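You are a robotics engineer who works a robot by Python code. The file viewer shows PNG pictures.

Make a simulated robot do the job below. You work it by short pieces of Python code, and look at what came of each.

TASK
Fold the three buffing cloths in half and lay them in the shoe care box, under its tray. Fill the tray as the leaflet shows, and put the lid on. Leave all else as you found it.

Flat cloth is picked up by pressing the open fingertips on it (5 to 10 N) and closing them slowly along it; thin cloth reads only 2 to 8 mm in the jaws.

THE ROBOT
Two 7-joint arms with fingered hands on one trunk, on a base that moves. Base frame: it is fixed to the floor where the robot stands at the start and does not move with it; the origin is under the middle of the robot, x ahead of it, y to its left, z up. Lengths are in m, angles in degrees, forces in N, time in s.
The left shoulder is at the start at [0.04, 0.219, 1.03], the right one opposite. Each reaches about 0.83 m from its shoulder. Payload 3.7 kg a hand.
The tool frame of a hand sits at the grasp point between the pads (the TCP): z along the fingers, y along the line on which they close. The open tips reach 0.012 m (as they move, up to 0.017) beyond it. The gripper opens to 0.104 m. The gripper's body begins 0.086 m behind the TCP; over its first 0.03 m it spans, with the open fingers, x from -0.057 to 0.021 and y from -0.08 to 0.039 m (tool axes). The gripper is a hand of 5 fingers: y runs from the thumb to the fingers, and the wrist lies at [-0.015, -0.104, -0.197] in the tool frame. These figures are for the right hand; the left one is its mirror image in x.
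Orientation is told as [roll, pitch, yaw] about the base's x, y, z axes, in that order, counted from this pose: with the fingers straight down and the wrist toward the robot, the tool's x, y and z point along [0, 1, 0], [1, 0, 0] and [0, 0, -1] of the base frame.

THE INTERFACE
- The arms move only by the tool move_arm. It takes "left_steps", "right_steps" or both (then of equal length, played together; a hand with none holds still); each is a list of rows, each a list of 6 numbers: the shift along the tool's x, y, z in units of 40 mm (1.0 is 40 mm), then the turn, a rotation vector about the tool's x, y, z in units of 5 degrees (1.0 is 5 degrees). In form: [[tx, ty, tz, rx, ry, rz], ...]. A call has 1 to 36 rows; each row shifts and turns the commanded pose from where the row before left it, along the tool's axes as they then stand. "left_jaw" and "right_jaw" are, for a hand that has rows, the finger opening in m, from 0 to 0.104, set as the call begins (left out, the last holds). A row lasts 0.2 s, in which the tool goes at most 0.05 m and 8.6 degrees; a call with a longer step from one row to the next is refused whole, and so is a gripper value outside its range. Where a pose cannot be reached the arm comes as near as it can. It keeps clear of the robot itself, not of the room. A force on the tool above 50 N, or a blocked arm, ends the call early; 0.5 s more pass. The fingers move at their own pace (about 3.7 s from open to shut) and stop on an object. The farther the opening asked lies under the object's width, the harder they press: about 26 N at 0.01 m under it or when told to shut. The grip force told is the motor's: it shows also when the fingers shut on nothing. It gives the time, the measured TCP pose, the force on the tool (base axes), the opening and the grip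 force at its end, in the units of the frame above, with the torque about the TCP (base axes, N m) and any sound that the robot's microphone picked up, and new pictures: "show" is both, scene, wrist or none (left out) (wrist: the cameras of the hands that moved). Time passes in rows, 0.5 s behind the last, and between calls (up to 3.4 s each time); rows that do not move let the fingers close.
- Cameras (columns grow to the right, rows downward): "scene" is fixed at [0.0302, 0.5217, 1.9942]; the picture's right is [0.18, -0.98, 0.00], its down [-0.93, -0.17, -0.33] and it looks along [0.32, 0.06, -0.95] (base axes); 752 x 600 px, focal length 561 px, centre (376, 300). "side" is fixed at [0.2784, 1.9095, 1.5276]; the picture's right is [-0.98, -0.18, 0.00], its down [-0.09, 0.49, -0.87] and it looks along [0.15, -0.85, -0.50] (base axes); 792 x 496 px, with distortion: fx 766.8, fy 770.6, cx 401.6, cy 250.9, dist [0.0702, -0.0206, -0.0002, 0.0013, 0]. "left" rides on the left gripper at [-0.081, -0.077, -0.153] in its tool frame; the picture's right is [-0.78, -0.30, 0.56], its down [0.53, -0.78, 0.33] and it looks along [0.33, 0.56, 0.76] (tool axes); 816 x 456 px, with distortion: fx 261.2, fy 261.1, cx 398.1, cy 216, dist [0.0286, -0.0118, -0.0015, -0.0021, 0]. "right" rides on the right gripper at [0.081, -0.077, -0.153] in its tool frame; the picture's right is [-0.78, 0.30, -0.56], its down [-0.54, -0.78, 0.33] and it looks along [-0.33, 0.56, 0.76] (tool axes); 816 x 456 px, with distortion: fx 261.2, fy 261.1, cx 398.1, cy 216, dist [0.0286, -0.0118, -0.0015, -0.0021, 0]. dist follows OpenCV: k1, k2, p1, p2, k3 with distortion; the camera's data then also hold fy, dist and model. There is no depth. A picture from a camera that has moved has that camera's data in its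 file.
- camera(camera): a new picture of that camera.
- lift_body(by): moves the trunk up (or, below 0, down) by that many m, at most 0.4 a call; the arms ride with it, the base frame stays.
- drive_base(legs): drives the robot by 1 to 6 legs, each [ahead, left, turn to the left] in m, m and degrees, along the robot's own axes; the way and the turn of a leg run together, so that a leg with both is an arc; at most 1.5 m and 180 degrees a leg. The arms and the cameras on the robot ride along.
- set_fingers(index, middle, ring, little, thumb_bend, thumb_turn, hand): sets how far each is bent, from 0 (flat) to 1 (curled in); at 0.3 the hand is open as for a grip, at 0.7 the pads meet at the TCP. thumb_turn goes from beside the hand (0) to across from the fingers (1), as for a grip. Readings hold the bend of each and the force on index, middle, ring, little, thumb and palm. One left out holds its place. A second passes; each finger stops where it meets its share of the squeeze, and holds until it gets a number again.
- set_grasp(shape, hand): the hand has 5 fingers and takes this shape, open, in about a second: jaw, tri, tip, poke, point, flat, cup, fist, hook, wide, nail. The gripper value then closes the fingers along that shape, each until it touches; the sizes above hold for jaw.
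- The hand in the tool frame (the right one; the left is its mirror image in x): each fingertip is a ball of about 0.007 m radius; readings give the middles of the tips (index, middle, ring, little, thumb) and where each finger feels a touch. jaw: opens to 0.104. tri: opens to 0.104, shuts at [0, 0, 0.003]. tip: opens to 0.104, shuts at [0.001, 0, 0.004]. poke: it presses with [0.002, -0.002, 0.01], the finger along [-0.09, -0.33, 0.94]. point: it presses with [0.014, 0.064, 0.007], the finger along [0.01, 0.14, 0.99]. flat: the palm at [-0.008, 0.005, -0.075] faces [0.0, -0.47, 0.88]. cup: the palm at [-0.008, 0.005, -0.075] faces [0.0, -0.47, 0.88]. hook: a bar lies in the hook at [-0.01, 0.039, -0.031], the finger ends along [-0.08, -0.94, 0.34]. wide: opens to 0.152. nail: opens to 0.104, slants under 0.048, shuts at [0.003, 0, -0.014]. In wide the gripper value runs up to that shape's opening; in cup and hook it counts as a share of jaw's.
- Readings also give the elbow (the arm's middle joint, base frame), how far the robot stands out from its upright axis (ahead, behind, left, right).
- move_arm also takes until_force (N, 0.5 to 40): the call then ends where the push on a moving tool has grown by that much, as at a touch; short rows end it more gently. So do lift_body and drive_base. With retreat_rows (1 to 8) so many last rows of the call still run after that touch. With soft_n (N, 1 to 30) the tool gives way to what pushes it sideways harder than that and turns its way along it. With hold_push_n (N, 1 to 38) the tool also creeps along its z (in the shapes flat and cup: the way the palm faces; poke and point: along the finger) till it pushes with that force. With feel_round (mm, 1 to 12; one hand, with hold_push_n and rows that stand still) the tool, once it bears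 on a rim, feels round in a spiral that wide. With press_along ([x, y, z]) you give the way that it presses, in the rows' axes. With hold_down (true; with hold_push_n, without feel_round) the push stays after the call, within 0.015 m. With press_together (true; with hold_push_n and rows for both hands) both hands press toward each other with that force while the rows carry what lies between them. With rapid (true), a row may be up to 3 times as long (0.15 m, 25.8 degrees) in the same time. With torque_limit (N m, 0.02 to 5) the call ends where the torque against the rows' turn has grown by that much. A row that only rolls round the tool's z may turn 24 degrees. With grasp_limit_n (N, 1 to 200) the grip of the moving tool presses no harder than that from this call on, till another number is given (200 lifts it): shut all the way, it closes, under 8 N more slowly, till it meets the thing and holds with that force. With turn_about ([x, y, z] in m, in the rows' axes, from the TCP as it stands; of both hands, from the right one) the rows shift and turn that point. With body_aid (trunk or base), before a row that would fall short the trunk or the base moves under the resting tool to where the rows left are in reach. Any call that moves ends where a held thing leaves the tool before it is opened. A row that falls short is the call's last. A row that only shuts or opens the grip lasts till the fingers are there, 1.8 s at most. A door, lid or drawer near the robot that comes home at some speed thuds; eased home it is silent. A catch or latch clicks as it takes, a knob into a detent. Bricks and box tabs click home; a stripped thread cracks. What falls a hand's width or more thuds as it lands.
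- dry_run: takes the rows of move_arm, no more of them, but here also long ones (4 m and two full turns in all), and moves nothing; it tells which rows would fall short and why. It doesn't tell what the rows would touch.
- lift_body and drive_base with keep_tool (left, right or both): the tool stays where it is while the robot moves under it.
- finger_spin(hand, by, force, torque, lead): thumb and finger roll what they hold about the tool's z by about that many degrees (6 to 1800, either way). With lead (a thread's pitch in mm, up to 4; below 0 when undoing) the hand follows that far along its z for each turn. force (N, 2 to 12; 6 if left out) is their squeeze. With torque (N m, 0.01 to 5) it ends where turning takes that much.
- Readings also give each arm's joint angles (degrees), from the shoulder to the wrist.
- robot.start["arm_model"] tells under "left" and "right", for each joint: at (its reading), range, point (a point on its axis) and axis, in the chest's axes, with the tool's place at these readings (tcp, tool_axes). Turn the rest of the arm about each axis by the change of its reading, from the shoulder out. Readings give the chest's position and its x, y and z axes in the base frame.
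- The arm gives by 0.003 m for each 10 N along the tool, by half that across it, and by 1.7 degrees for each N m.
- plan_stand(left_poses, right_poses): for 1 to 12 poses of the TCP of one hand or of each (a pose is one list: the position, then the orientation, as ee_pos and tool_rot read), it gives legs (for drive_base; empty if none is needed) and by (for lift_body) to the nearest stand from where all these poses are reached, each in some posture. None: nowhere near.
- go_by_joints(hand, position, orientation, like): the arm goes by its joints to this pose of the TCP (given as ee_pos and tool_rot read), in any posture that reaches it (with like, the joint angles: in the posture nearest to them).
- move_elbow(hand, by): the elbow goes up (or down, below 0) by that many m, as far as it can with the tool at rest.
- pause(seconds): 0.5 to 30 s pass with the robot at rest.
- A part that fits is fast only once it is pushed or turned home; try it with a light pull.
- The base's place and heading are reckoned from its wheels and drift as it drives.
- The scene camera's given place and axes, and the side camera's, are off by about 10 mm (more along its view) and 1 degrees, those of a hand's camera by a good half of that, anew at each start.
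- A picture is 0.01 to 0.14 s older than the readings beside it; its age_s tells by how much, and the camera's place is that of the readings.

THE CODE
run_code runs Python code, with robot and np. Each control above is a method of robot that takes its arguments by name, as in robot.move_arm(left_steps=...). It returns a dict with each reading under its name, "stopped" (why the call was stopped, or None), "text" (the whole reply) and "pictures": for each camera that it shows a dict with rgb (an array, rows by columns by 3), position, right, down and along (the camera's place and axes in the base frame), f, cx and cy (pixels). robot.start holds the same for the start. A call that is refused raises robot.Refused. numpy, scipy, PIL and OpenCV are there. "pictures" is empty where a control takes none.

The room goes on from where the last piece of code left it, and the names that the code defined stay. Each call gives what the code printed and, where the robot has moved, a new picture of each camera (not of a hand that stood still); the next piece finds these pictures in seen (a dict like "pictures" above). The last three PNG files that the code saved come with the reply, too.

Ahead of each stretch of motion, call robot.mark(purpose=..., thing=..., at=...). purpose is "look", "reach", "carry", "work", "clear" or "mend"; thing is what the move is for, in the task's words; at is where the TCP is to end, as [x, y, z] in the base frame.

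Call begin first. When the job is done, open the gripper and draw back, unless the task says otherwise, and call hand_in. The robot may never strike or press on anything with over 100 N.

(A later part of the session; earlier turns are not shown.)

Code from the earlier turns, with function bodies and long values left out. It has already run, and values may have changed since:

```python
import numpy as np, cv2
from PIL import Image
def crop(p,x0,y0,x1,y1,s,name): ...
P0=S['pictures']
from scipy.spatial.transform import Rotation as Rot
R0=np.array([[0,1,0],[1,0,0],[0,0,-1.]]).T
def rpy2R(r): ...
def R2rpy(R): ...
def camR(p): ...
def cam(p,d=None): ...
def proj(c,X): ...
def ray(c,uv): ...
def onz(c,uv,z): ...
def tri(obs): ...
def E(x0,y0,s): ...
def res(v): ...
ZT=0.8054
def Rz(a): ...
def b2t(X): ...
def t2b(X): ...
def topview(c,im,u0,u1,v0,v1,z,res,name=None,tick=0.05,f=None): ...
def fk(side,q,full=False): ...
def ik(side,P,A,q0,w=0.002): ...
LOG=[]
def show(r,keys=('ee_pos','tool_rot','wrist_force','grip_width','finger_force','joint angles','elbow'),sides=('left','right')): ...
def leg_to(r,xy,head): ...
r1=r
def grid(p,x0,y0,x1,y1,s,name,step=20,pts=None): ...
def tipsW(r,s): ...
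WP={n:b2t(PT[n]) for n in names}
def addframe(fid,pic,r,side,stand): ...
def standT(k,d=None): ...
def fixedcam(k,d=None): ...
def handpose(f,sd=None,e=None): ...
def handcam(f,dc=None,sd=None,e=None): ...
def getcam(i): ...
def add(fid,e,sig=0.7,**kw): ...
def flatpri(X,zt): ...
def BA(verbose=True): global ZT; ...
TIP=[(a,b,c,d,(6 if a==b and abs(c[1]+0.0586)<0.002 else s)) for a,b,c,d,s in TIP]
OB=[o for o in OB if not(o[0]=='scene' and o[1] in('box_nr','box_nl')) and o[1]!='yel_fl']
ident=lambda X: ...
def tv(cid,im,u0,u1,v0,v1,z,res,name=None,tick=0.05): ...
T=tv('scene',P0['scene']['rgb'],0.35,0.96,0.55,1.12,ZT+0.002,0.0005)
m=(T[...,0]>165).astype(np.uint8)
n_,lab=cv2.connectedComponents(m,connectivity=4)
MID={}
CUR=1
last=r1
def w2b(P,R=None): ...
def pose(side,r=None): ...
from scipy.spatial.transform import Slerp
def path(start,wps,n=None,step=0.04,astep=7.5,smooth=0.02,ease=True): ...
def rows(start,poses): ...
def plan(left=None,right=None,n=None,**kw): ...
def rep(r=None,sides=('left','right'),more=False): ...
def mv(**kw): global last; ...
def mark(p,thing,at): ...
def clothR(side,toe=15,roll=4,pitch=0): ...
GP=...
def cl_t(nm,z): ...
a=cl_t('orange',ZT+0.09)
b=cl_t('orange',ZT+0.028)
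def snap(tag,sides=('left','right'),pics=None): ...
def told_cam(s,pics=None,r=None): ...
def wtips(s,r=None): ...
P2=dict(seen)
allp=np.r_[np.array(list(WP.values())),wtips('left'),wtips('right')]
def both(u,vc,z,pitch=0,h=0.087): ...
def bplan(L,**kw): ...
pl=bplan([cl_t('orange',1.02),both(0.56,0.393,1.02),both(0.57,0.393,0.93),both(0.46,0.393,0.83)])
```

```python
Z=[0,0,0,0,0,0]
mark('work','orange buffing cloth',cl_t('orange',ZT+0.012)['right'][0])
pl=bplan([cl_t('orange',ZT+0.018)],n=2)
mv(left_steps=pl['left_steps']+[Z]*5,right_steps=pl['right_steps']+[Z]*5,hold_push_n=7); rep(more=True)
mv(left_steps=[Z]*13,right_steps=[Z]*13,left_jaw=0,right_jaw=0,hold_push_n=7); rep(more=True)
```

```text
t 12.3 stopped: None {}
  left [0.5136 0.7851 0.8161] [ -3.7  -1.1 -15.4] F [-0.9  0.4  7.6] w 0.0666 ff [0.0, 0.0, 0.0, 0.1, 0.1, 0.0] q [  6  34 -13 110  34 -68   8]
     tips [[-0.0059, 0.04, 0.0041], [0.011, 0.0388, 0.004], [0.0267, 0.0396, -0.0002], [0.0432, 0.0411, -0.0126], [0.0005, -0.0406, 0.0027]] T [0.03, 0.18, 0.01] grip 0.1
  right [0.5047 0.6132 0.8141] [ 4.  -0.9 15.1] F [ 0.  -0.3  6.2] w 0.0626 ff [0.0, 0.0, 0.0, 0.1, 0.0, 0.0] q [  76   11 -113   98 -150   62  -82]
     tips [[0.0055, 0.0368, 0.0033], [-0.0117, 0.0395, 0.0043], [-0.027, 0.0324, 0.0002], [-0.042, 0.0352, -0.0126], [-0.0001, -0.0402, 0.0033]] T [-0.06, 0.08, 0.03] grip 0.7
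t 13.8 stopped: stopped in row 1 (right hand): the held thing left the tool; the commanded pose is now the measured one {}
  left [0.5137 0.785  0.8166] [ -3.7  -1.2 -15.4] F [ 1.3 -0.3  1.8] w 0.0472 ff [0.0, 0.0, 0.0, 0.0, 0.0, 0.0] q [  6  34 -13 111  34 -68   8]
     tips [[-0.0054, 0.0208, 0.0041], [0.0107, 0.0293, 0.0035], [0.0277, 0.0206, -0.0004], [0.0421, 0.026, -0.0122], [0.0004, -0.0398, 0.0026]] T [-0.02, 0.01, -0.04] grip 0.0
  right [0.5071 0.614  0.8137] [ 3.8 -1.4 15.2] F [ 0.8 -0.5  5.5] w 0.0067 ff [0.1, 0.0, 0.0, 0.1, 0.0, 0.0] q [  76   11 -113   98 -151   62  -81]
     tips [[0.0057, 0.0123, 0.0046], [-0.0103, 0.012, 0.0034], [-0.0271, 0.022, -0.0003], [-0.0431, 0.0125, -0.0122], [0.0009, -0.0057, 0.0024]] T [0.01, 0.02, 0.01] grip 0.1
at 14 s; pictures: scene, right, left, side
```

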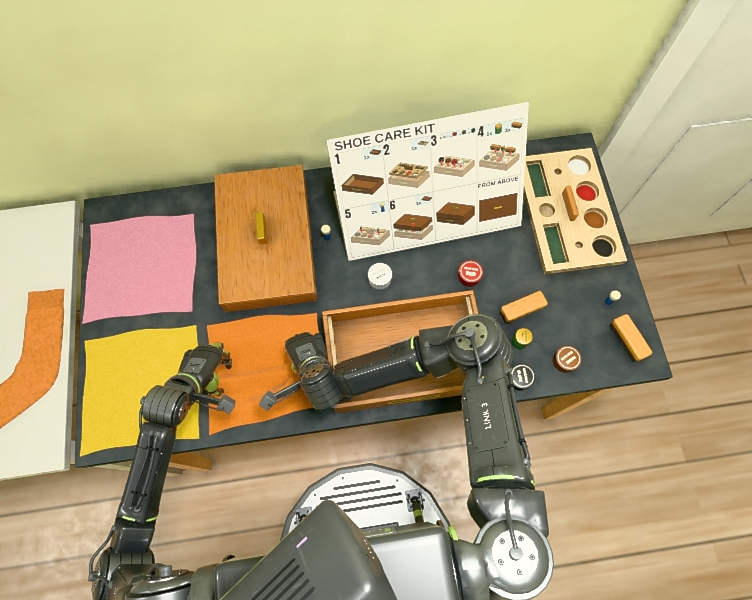

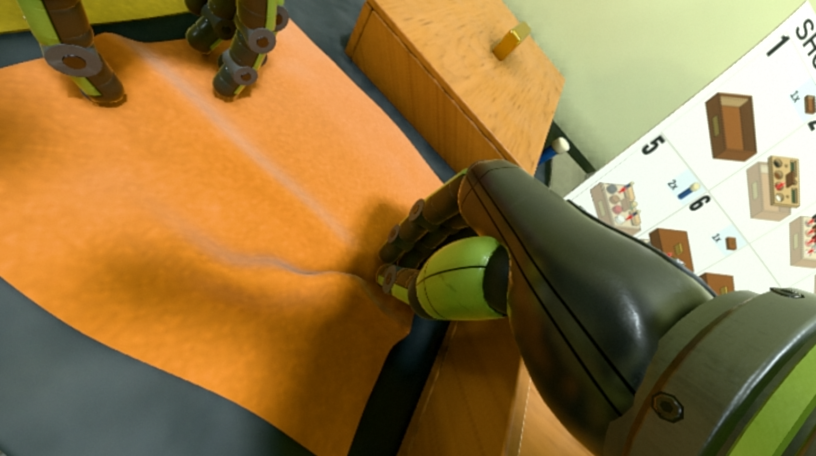

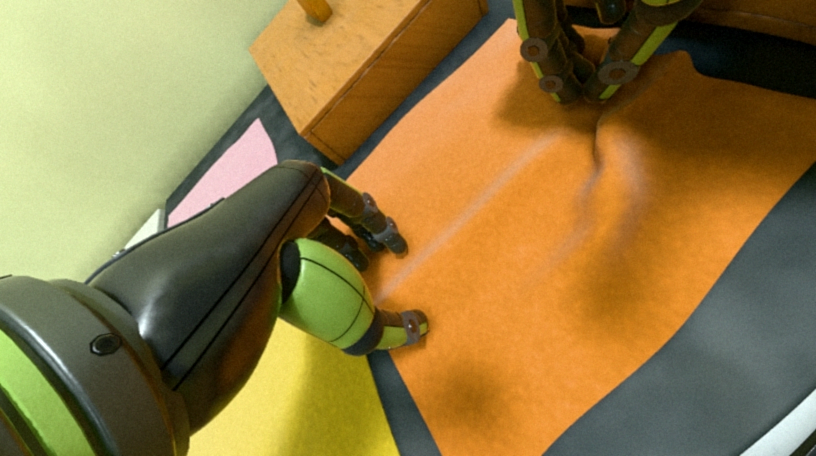

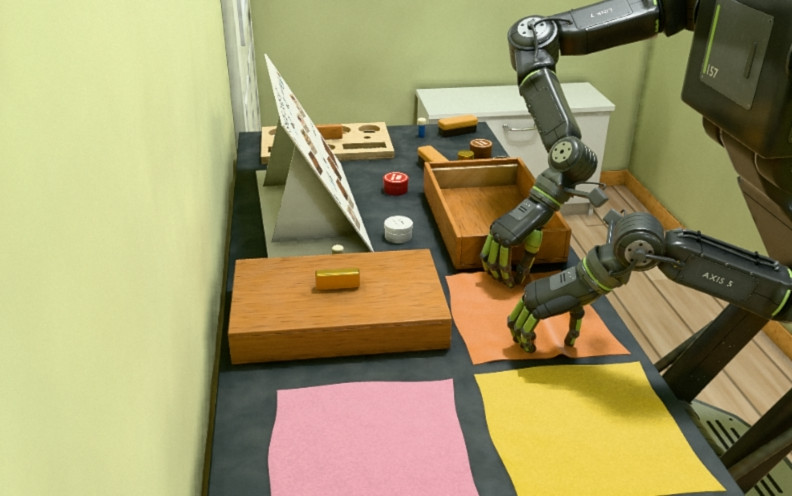

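```python
mv(left_steps=[Z]*6,right_steps=[Z]*6,left_jaw=0,right_jaw=0,hold_push_n=6); rep(more=True)
```

```text
t 18.4 stopped: None {}
  left [0.5134 0.7856 0.8162] [ -3.7  -1.1 -15.4] F [-1.7  1.3  5.3] w 0.0 ff [0.0, 0.0, 0.1, 0.0, 0.0, 0.0] q [  6  34 -13 110  34 -68   8]
     tips [[-0.0056, -0.0034, 0.0014], [0.0108, -0.0057, 0.0015], [0.0271, 0.0, 0.0012], [0.0427, 0.0017, -0.0119], [-0.0018, -0.0165, 0.0025]] T [-0.01, 0.1, -0.01] grip 26.2
  right [0.5072 0.6132 0.8133] [ 3.8 -1.5 15. ] F [ 1.1 -2.4  5.6] w 0.0 ff [0.0, 0.0, 0.0, 0.1, 0.0, 0.1] q [  76   11 -113   98 -151   62  -81]
     tips [[0.0079, 0.0052, 0.0041], [-0.0101, 0.0041, 0.0029], [-0.0259, 0.0016, -0.0021], [-0.0426, 0.0019, -0.0117], [-0.0009, 0.0029, 0.0012]] T [-0.03, -0.01, -0.02] grip 25.6
at 19 s; pictures: scene, left, side
```

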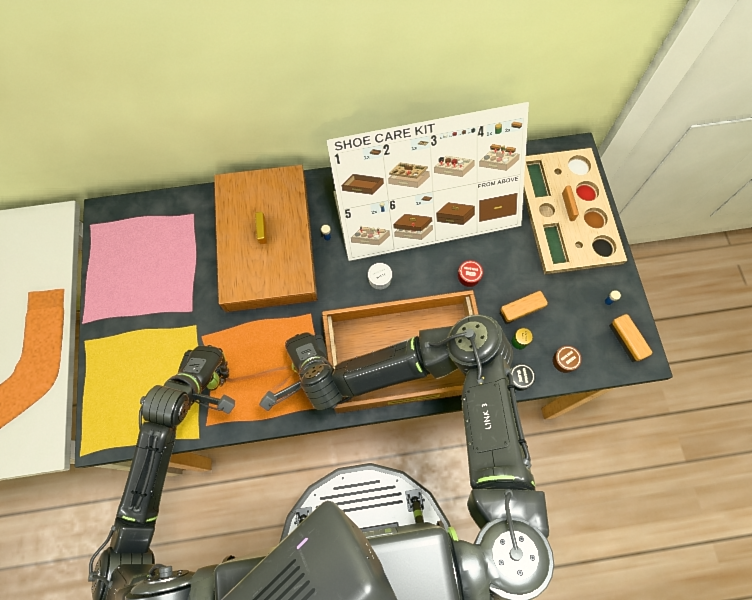

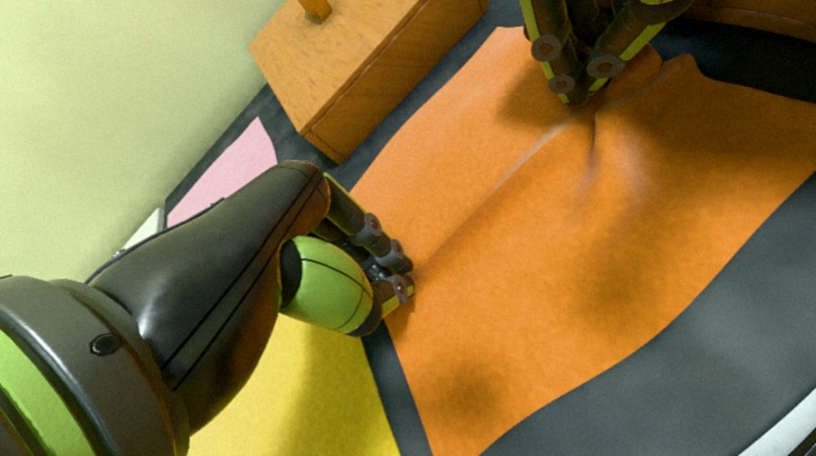

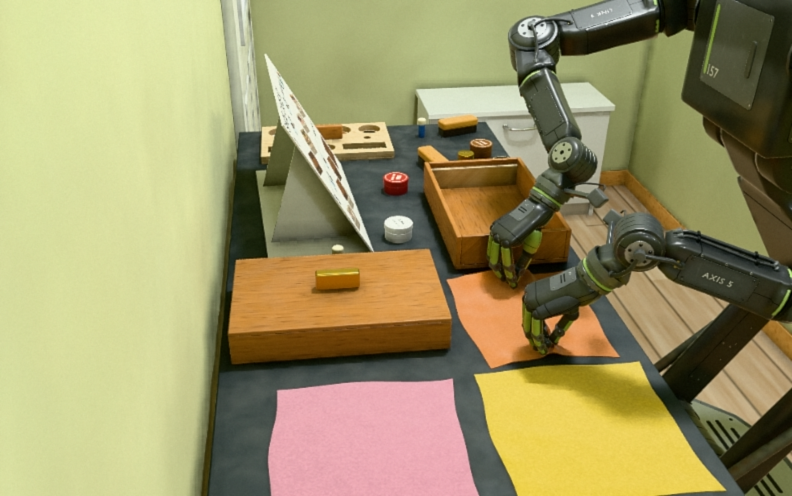

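```python
def up(dz,du=0,dv=0): return {s:(pose(s)[0]+[du,dv,dz],None) for s in('left','right')}
mark('work','orange buffing cloth',up(0.185)['right'][0])
mv(**bplan([up(0.185)],step=0.018)); rep(more=True)
```

```text
t 21.7 stopped: None {}
  left [0.5135 0.7854 0.9985] [ -3.8  -1.1 -15.3] F [-0.1 -0.1  0.2] w 0.0 ff [0.0, 0.1, 0.0, 0.0, 0.1, 0.0] q [ 28  38  -9 124  48 -97  19]
     tips [[-0.0056, -0.0034, 0.0014], [0.0108, -0.0057, 0.0015], [0.0271, 0.0, 0.0012], [0.0427, 0.0017, -0.0119], [-0.0009, -0.0148, 0.0016]] T [0.01, 0.02, 0.0] grip 25.8
  right [0.5064 0.614  0.9958] [ 3.8 -1.3 15.3] F [-0.1  0.   0.1] w 0.0 ff [0.1, 0.0, 0.0, 0.0, 0.0, 0.1] q [  96   15 -100  110 -126   73  -90]
     tips [[0.0066, 0.0038, 0.0046], [-0.0118, 0.0047, 0.0037], [-0.0273, 0.0061, -0.0001], [-0.043, 0.0064, -0.012], [-0.0025, -0.0027, 0.001]] T [0.01, -0.01, -0.01] grip 3.0
at 22 s; pictures: scene, right, left, side
```

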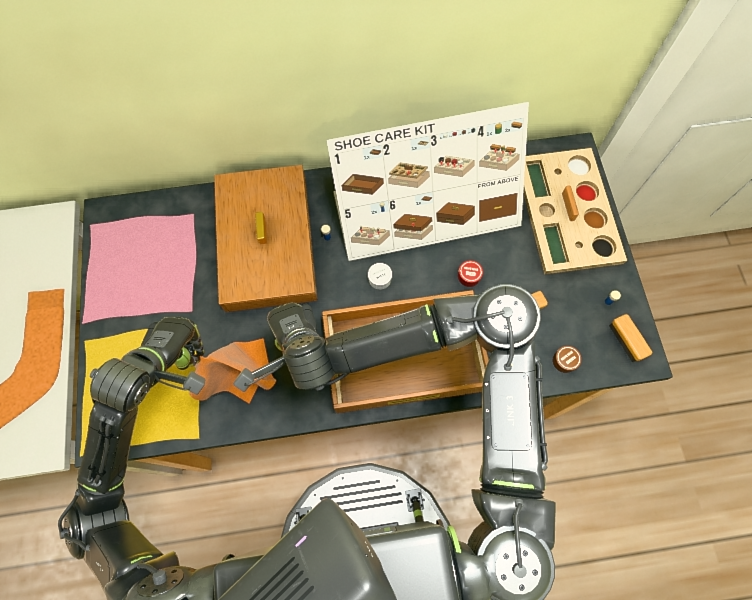

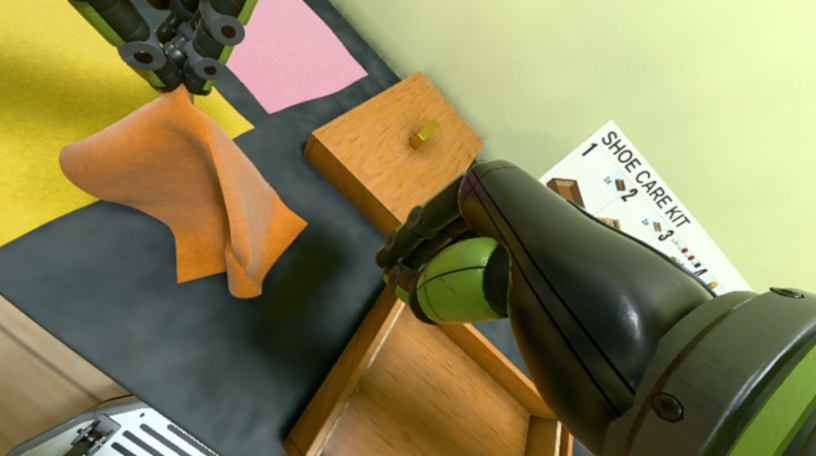

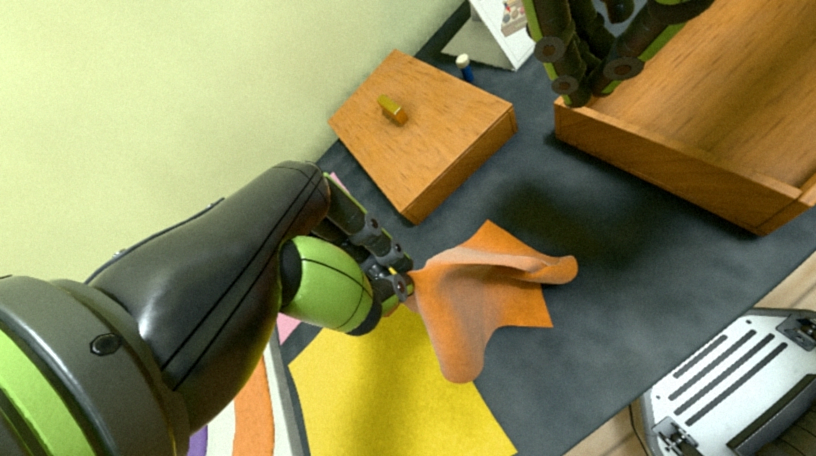

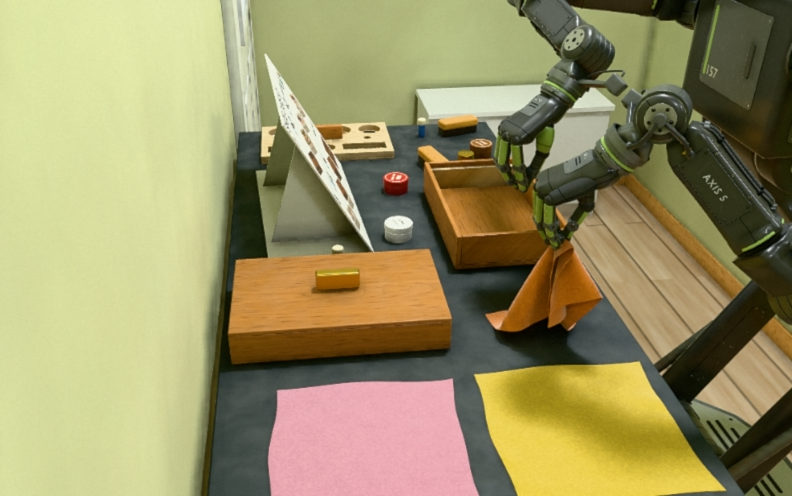

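```python
P3=dict(seen); r3=last
grid(P3['right'],40,0,340,320,4,'a.png',pts=proj(told_cam('right'),wtips('left')))
grid(P3['left'],330,180,620,400,4,'b.png',pts=proj(told_cam('left'),wtips('left')))
grid(P3['side'],460,140,640,360,5,'c.png',pts=proj(fixedcam('side'),np.r_[wtips('left'),wtips('right')]))
for x in LOG[-4:]: print(x['text']); print('-----')
```

```text
time_s: 12.3
left_ee_pos: [0.2325, 0.9118, 0.8161]
left_tool_rot: [-3.7, -1.1, 3.0]
left_wrist_force: [-1.0, 0.1, 7.6]
left_mean force: [-0.59, 0.33, 7.23]
left_wrist_torque: [0.03, 0.18, 0.01]
left_grip_width: 0.0666
left_finger_force: 0.1
left_shape: jaw
left_bend: [0.45, 0.45, 0.45, 0.45, 0.44, 0.99]
left_finger forces: [0.0, 0.0, 0.0, 0.1, 0.1, 0.0]
left_fingertips: [[-0.0059, 0.04, 0.0041], [0.011, 0.0388, 0.004], [0.0267, 0.0396, -0.0002], [0.0432, 0.0411, -0.0126], [0.0005, -0.0406, 0.0027]]
left_joint angles: [6.3, 33.5, -13.3, 110.5, 33.9, -67.5, 8.4]
left_elbow: [-0.1639, 0.9412, 0.9469]
right_ee_pos: [0.2782, 0.7458, 0.8141]
right_tool_rot: [4.0, -0.9, 33.5]
right_wrist_force: [0.1, -0.3, 6.2]
right_mean force: [-0.18, -0.44, 5.67]
right_wrist_torque: [-0.06, 0.08, 0.03]
right_grip_width: 0.0626
right_finger_force: 0.7
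right_shape: jaw
right_bend: [0.48, 0.45, 0.51, 0.51, 0.46, 1.0]
right_finger forces: [0.0, 0.0, 0.0, 0.1, 0.0, 0.0]
right_fingertips: [[0.0055, 0.0368, 0.0033], [-0.0117, 0.0395, 0.0043], [-0.027, 0.0324, 0.0002], [-0.042, 0.0352, -0.0126], [-0.0001, -0.0402, 0.0033]]
right_joint angles: [76.1, 11.0, -112.9, 97.9, -150.3, 62.3, -81.5]
right_elbow: [0.287, 0.406, 1.127]
left joints allow a turn about the tool's z of: [190.0, -110.0]
right joints allow a turn about the tool's z of: [110.0, -90.0]
trunk travel left (down, up): [-0.448, 0.024]
robot x, y, heading: [-0.1214, 0.5435, 18.8]
stands out: [0.52, 0.31, 0.46, 0.32]
chest position: [-0.1217, 0.5442, 1.2095]
chest axes: [[0.9469, 0.3216, -0.0007], [-0.3216, 0.9469, -0.0008], [0.0004, 0.001, 1.0]]
-----
time_s: 13.8
left_ee_pos: [0.2326, 0.9117, 0.8166]
left_tool_rot: [-3.7, -1.2, 3.0]
left_wrist_force: [1.3, 0.1, 1.8]
left_wrist_torque: [-0.02, 0.01, -0.04]
left_grip_width: 0.0472
left_finger_force: 0.0
left_shape: jaw
left_bend: [0.59, 0.53, 0.6, 0.57, 0.47, 0.99]
left_finger forces: [0.0, 0.0, 0.0, 0.0, 0.0, 0.0]
left_fingertips: [[-0.0054, 0.0208, 0.0041], [0.0107, 0.0293, 0.0035], [0.0277, 0.0206, -0.0004], [0.0421, 0.026, -0.0122], [0.0004, -0.0398, 0.0026]]
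left_joint angles: [6.1, 33.6, -13.2, 110.8, 34.0, -67.5, 8.4]
left_elbow: [-0.1649, 0.941, 0.9468]
right_ee_pos: [0.2802, 0.7473, 0.8137]
right_tool_rot: [3.8, -1.4, 33.6]
right_wrist_force: [0.9, -0.2, 5.5]
right_wrist_torque: [0.01, 0.02, 0.01]
right_grip_width: 0.0067
right_finger_force: 0.1
right_shape: jaw
right_bend: [0.66, 0.68, 0.59, 0.68, 0.68, 1.0]
right_finger forces: [0.1, 0.0, 0.0, 0.1, 0.0, 0.0]
right_fingertips: [[0.0057, 0.0123, 0.0046], [-0.0103, 0.012, 0.0034], [-0.0271, 0.022, -0.0003], [-0.0431, 0.0125, -0.0122], [0.0009, -0.0057, 0.0024]]
right_joint angles: [76.1, 10.8, -113.0, 97.8, -151.0, 62.5, -81.3]
right_elbow: [0.2868, 0.4072, 1.127]
left joints allow a turn about the tool's z of: [190.0, -110.0]
right joints allow a turn about the tool's z of: [110.0, -80.0]
trunk travel left (down, up): [-0.447, 0.024]
robot x, y, heading: [-0.1214, 0.5435, 18.8]
stands out: [0.52, 0.31, 0.46, 0.32]
chest position: [-0.1206, 0.5449, 1.2097]
chest axes: [[0.9469, 0.3215, -0.0018], [-0.3215, 0.9469, -0.001], [0.0013, 0.0016, 1.0]]
stopped in row 1 (right hand): the held thing left the tool; the commanded pose is now the measured one
-----
time_s: 18.4
left_ee_pos: [0.2321, 0.9122, 0.8162]
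left_tool_rot: [-3.7, -1.1, 3.0]
left_wrist_force: [-2.0, 0.7, 5.3]
left_mean force: [-2.13, 0.25, 5.04]
left_wrist_torque: [-0.01, 0.1, -0.01]
left_grip_width: 0.0
left_finger_force: 26.2
left_shape: jaw
left_bend: [0.72, 0.73, 0.72, 0.72, 0.62, 1.0]
left_finger forces: [0.0, 0.0, 0.1, 0.0, 0.0, 0.0]
left_fingertips: [[-0.0056, -0.0034, 0.0014], [0.0108, -0.0057, 0.0015], [0.0271, 0.0, 0.0012], [0.0427, 0.0017, -0.0119], [-0.0018, -0.0165, 0.0025]]
left_joint angles: [6.2, 33.6, -13.2, 110.5, 34.1, -67.5, 8.4]
left_elbow: [-0.1639, 0.942, 0.947]
right_ee_pos: [0.2805, 0.7466, 0.8133]
right_tool_rot: [3.8, -1.5, 33.4]
right_wrist_force: [1.8, -1.9, 5.6]
right_mean force: [1.38, -1.61, 5.6]
right_wrist_torque: [-0.03, -0.01, -0.02]
right_grip_width: 0.0
right_finger_force: 25.6
right_shape: jaw
right_bend: [0.7, 0.71, 0.72, 0.72, 0.7, 1.0]
right_finger forces: [0.0, 0.0, 0.0, 0.1, 0.0, 0.1]
right_fingertips: [[0.0079, 0.0052, 0.0041], [-0.0101, 0.0041, 0.0029], [-0.0259, 0.0016, -0.0021], [-0.0426, 0.0019, -0.0117], [-0.0009, 0.0029, 0.0012]]
right_joint angles: [76.0, 10.8, -113.0, 97.6, -151.1, 62.4, -81.2]
right_elbow: [0.2869, 0.407, 1.1259]
left joints allow a turn about the tool's z of: [190.0, -110.0]
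right joints allow a turn about the tool's z of: [110.0, -80.0]
trunk travel left (down, up): [-0.447, 0.024]
robot x, y, heading: [-0.1214, 0.5435, 18.8]
stands out: [0.5, 0.31, 0.46, 0.32]
chest position: [-0.1213, 0.5441, 1.2095]
chest axes: [[0.9469, 0.3216, -0.001], [-0.3216, 0.9469, -0.0007], [0.0007, 0.001, 1.0]]
-----
time_s: 21.7
left_ee_pos: [0.2323, 0.912, 0.9985]
left_tool_rot: [-3.8, -1.1, 3.1]
left_wrist_force: [-0.1, -0.1, 0.2]
left_wrist_torque: [0.01, 0.02, 0.0]
left_grip_width: 0.0
left_finger_force: 25.8
left_shape: jaw
left_bend: [0.72, 0.73, 0.72, 0.72, 0.62, 1.0]
left_finger forces: [0.0, 0.1, 0.0, 0.0, 0.1, 0.0]
left_fingertips: [[-0.0056, -0.0034, 0.0014], [0.0108, -0.0057, 0.0015], [0.0271, 0.0, 0.0012], [0.0427, 0.0017, -0.0119], [-0.0009, -0.0148, 0.0016]]
left_joint angles: [27.9, 38.5, -9.4, 123.8, 47.8, -96.9, 19.3]
left_elbow: [-0.09, 0.991, 0.998]
right_ee_pos: [0.2795, 0.7471, 0.9958]
right_tool_rot: [3.8, -1.3, 33.7]
right_wrist_force: [-0.1, 0.0, 0.1]
right_wrist_torque: [0.01, -0.01, -0.01]
right_grip_width: 0.0
right_finger_force: 3.0
right_shape: jaw
right_bend: [0.7, 0.7, 0.71, 0.71, 0.72, 1.0]
right_finger forces: [0.1, 0.0, 0.0, 0.0, 0.0, 0.1]
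right_fingertips: [[0.0066, 0.0038, 0.0046], [-0.0118, 0.0047, 0.0037], [-0.0273, 0.0061, -0.0001], [-0.043, 0.0064, -0.012], [-0.0025, -0.0027, 0.001]]
right_joint angles: [96.0, 14.9, -99.8, 110.5, -126.4, 73.1, -89.5]
right_elbow: [0.3001, 0.389, 1.2389]
left joints allow a turn about the tool's z of: [200.0, -130.0]
right joints allow a turn about the tool's z of: [320.0, -50.0]
trunk travel left (down, up): [-0.447, 0.024]
robot x, y, heading: [-0.1214, 0.5435, 18.8]
stands out: [0.5, 0.31, 0.49, 0.34]
chest position: [-0.12, 0.5453, 1.2096]
chest axes: [[0.9469, 0.3216, -0.0024], [-0.3216, 0.9469, -0.0012], [0.0019, 0.0019, 1.0]]
-----
at 22 s; pictures: a.png, b.png, c.png
```

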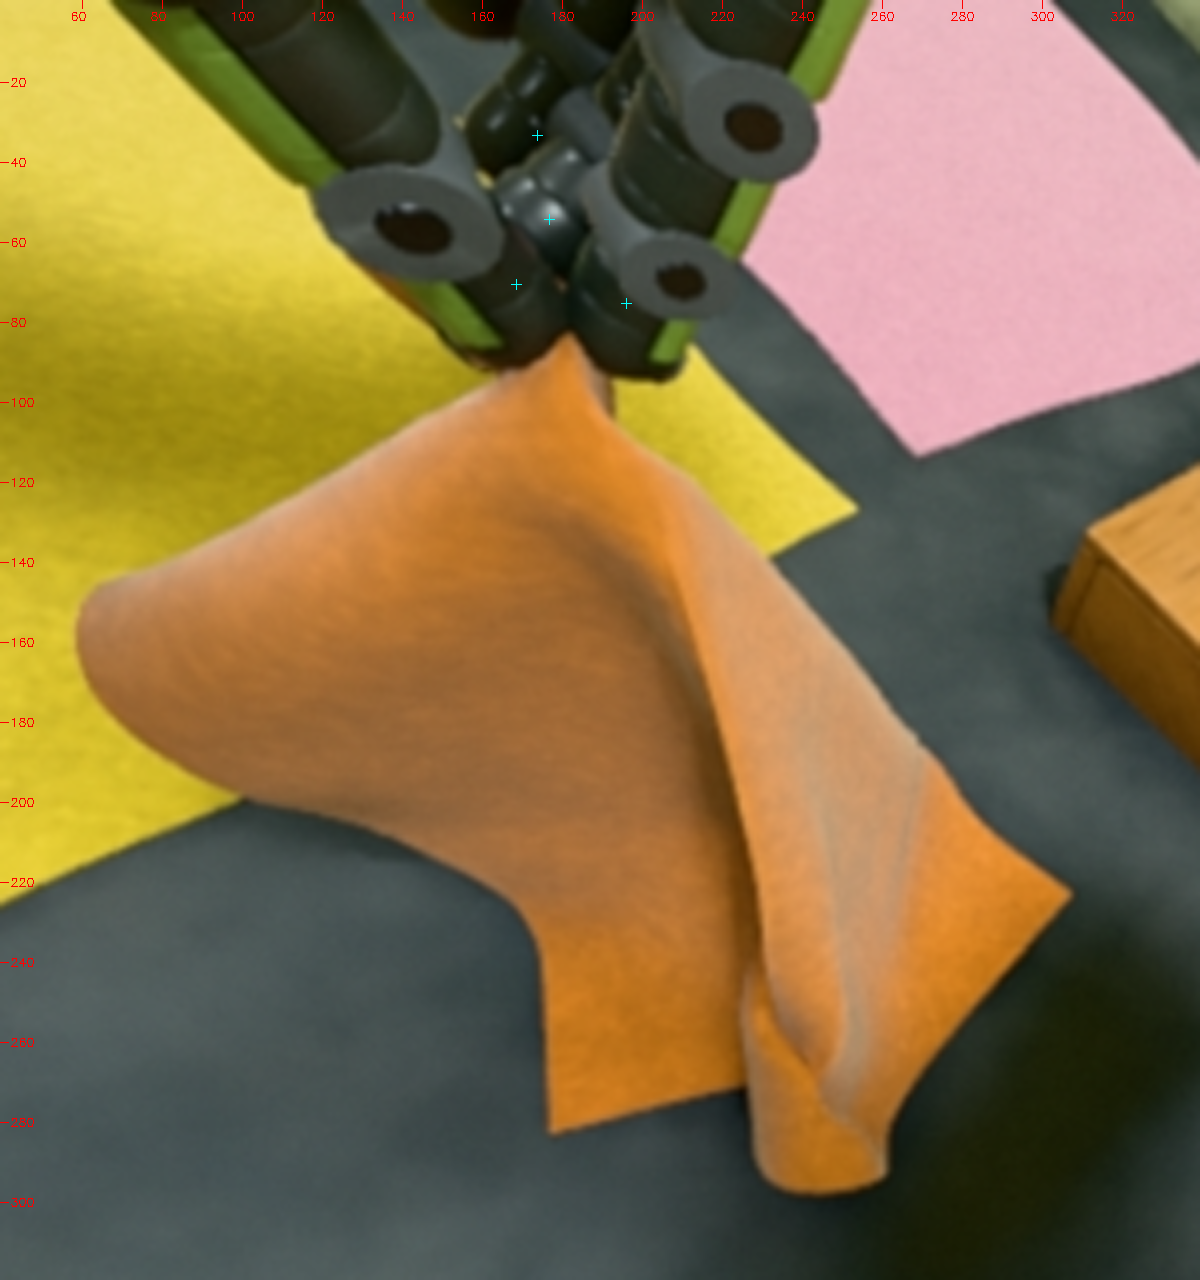

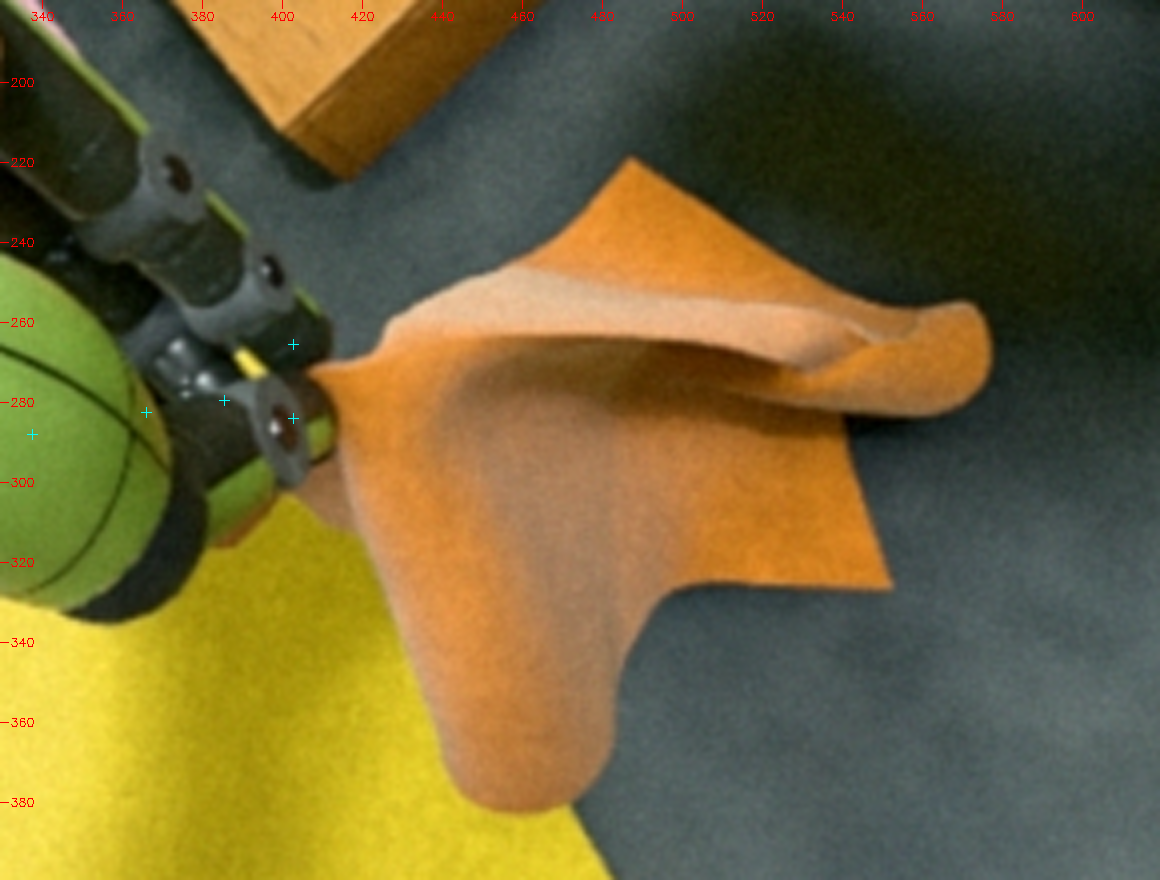

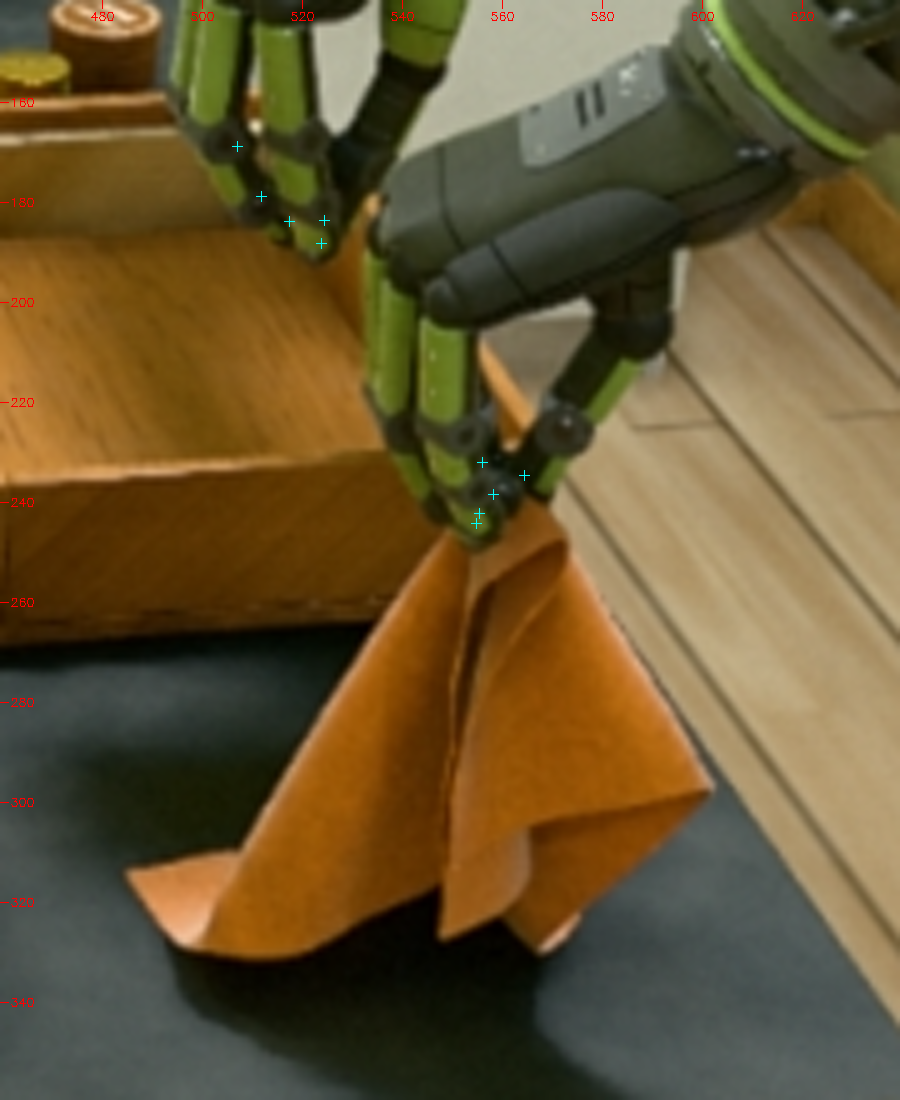

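```python
cr=told_cam('right',P3,r3); cl=told_cam('left',P3,r3); cs=fixedcam('side'); csc=fixedcam('scene')
eR=E(40,0,4); eL=E(330,180,4); eS=E(460,140,5)
for nm,a,b in[('far right corner',(1074,893),(631,156)),('near right corner',(549,1133),(892,589)),('lobe',(820,1192),(990,350)),('near lobe',(80,630),(520,812)),('apex',(570,335),(312,372))]:
    X=tri([(cr,eR(*a)),(cl,eL(*b))]); print(nm,X,proj(cr,X)[0]-eR(*a),proj(cs,X)[0],proj(csc,X)[0])
grid(P3['scene'],160,300,330,430,7,'a.png')
```

```text
far right corner [0.583  0.6952 0.7983] [ 1.0993 -1.0501] [481.8326 317.2596] [263.2451 337.0538]
near right corner [0.4392 0.7373 0.7971] [ 2.0291 -1.5695] [575.06   326.0371] [249.1584 403.4256]
lobe [0.4617 0.6779 0.834 ] [ 1.9541 -1.8802] [552.24   287.9131] [272.5525 385.7777]
near lobe [0.4443 0.8204 0.9141] [ 1.5848 -0.6534] [601.6302 293.1612] [193.3259 397.1417]
apex [0.5022 0.7816 0.9944] [ 2.5284 -1.8122] [560.412  233.8638] [199.5111 355.6715]
at 22 s; pictures: a.png
```

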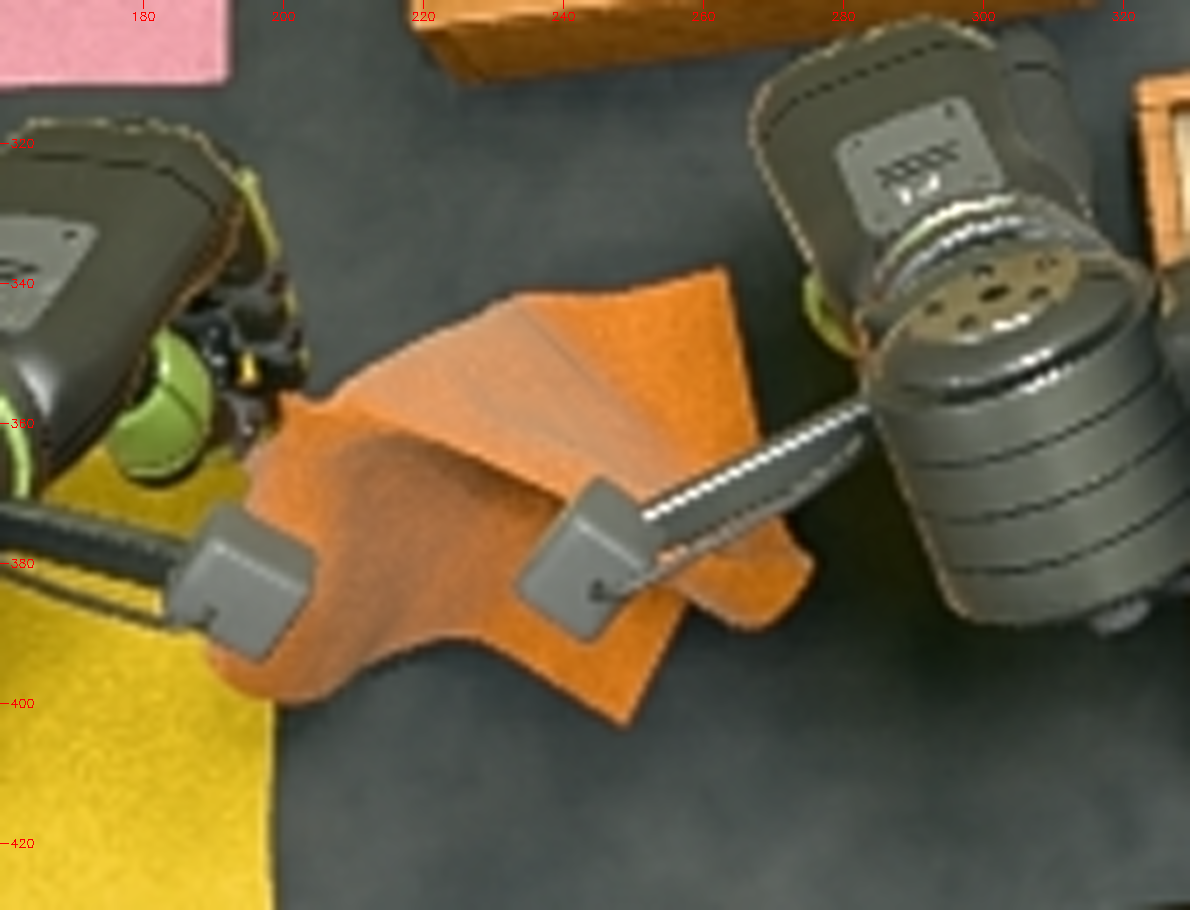

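```python
mark('mend','orange buffing cloth',[0.51,0.895,0.85])
mv(**plan(left=[([0.51,0.85,0.93],None),([0.51,0.895,0.85],None)],right=[([0.50,0.69,0.92],None)],step=0.018),right_jaw=0.104); rep(more=True)
```

```text
t 25.1 stopped: None {}
  left [0.5096 0.8952 0.8496] [ -3.8  -1.1 -15.5] F [0.1 0.1 0.4] w 0.0 ff [0.1, 0.0, 0.0, 0.0, 0.0, 0.0] q [  2  42   3 107  51 -69  -6]
     tips [[-0.0056, -0.0034, 0.0014], [0.0108, -0.0057, 0.0015], [0.0271, 0.0, 0.0012], [0.0427, 0.0017, -0.0119], [-0.0009, -0.0148, 0.0016]] T [-0.03, 0.04, -0.02] grip 26.4
  right [0.5008 0.6901 0.9205] [ 3.8 -1.2 15.2] F [0.  0.  0.2] w 0.0988 ff [0.0, 0.1, 0.1, 0.0, 0.0, 0.1] q [  87    0 -105   96 -135   71  -85]
     tips [[0.0064, 0.0587, 0.0037], [-0.0108, 0.059, 0.0034], [-0.0277, 0.0592, 0.0002], [-0.0429, 0.0575, -0.0194], [0.0003, -0.0594, 0.0021]] T [0.0, 0.0, 0.01] grip 0.0
at 25 s; pictures: scene, right, left, side
```

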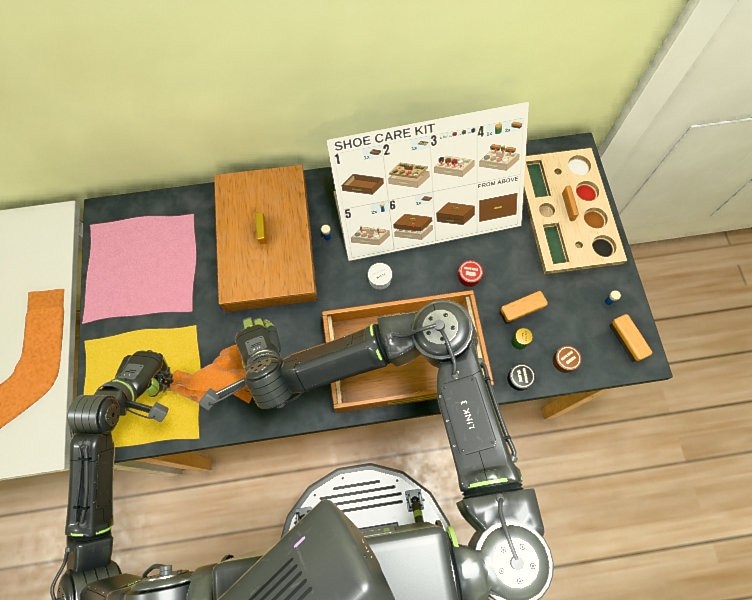

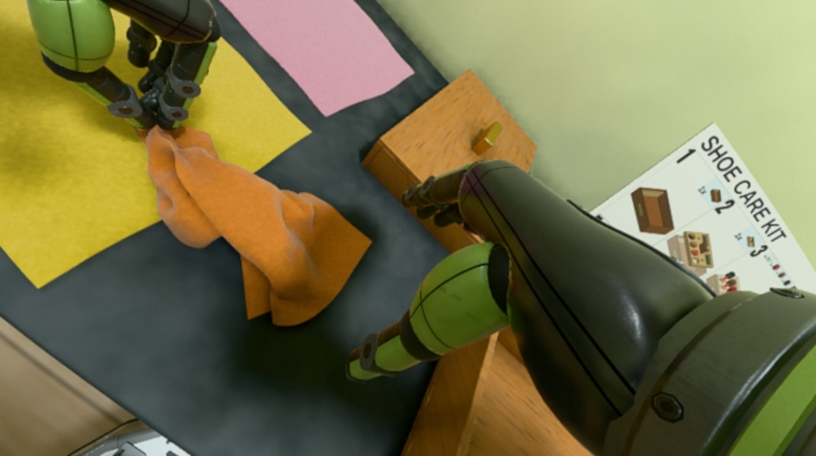

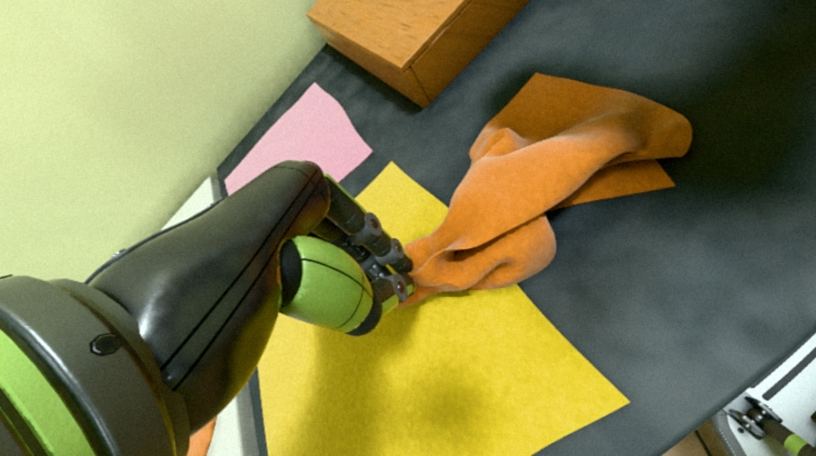

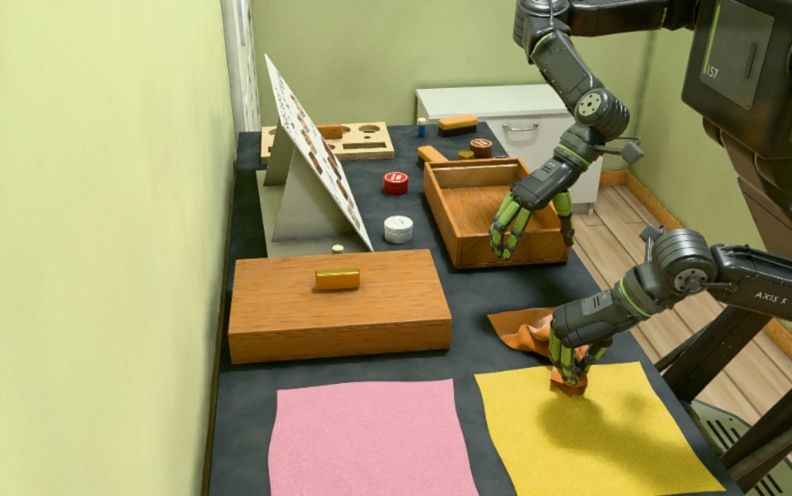

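```python
P4=dict(seen); r4=last
grid(P4['right'],130,100,400,350,4.5,'a.png')
grid(P4['left'],390,50,720,330,4,'b.png')
cr=told_cam('right',P4,r4); cl=told_cam('left',P4,r4)
A=tv(cr,P4['right']['rgb'],0.38,0.64,0.62,0.95,ZT+0.012,0.0005,'x.png',0.02); A=np.array(Image.open('x.png'))
B=tv(cl,P4['left']['rgb'],0.38,0.64,0.62,0.95,ZT+0.012,0.0005,'x.png',0.02); B=np.array(Image.open('x.png'))
import os; os.remove('x.png')
Image.fromarray(np.hstack([A,B])).save('c.png')
```

```text
at 25 s; pictures: a.png, b.png, c.png
```

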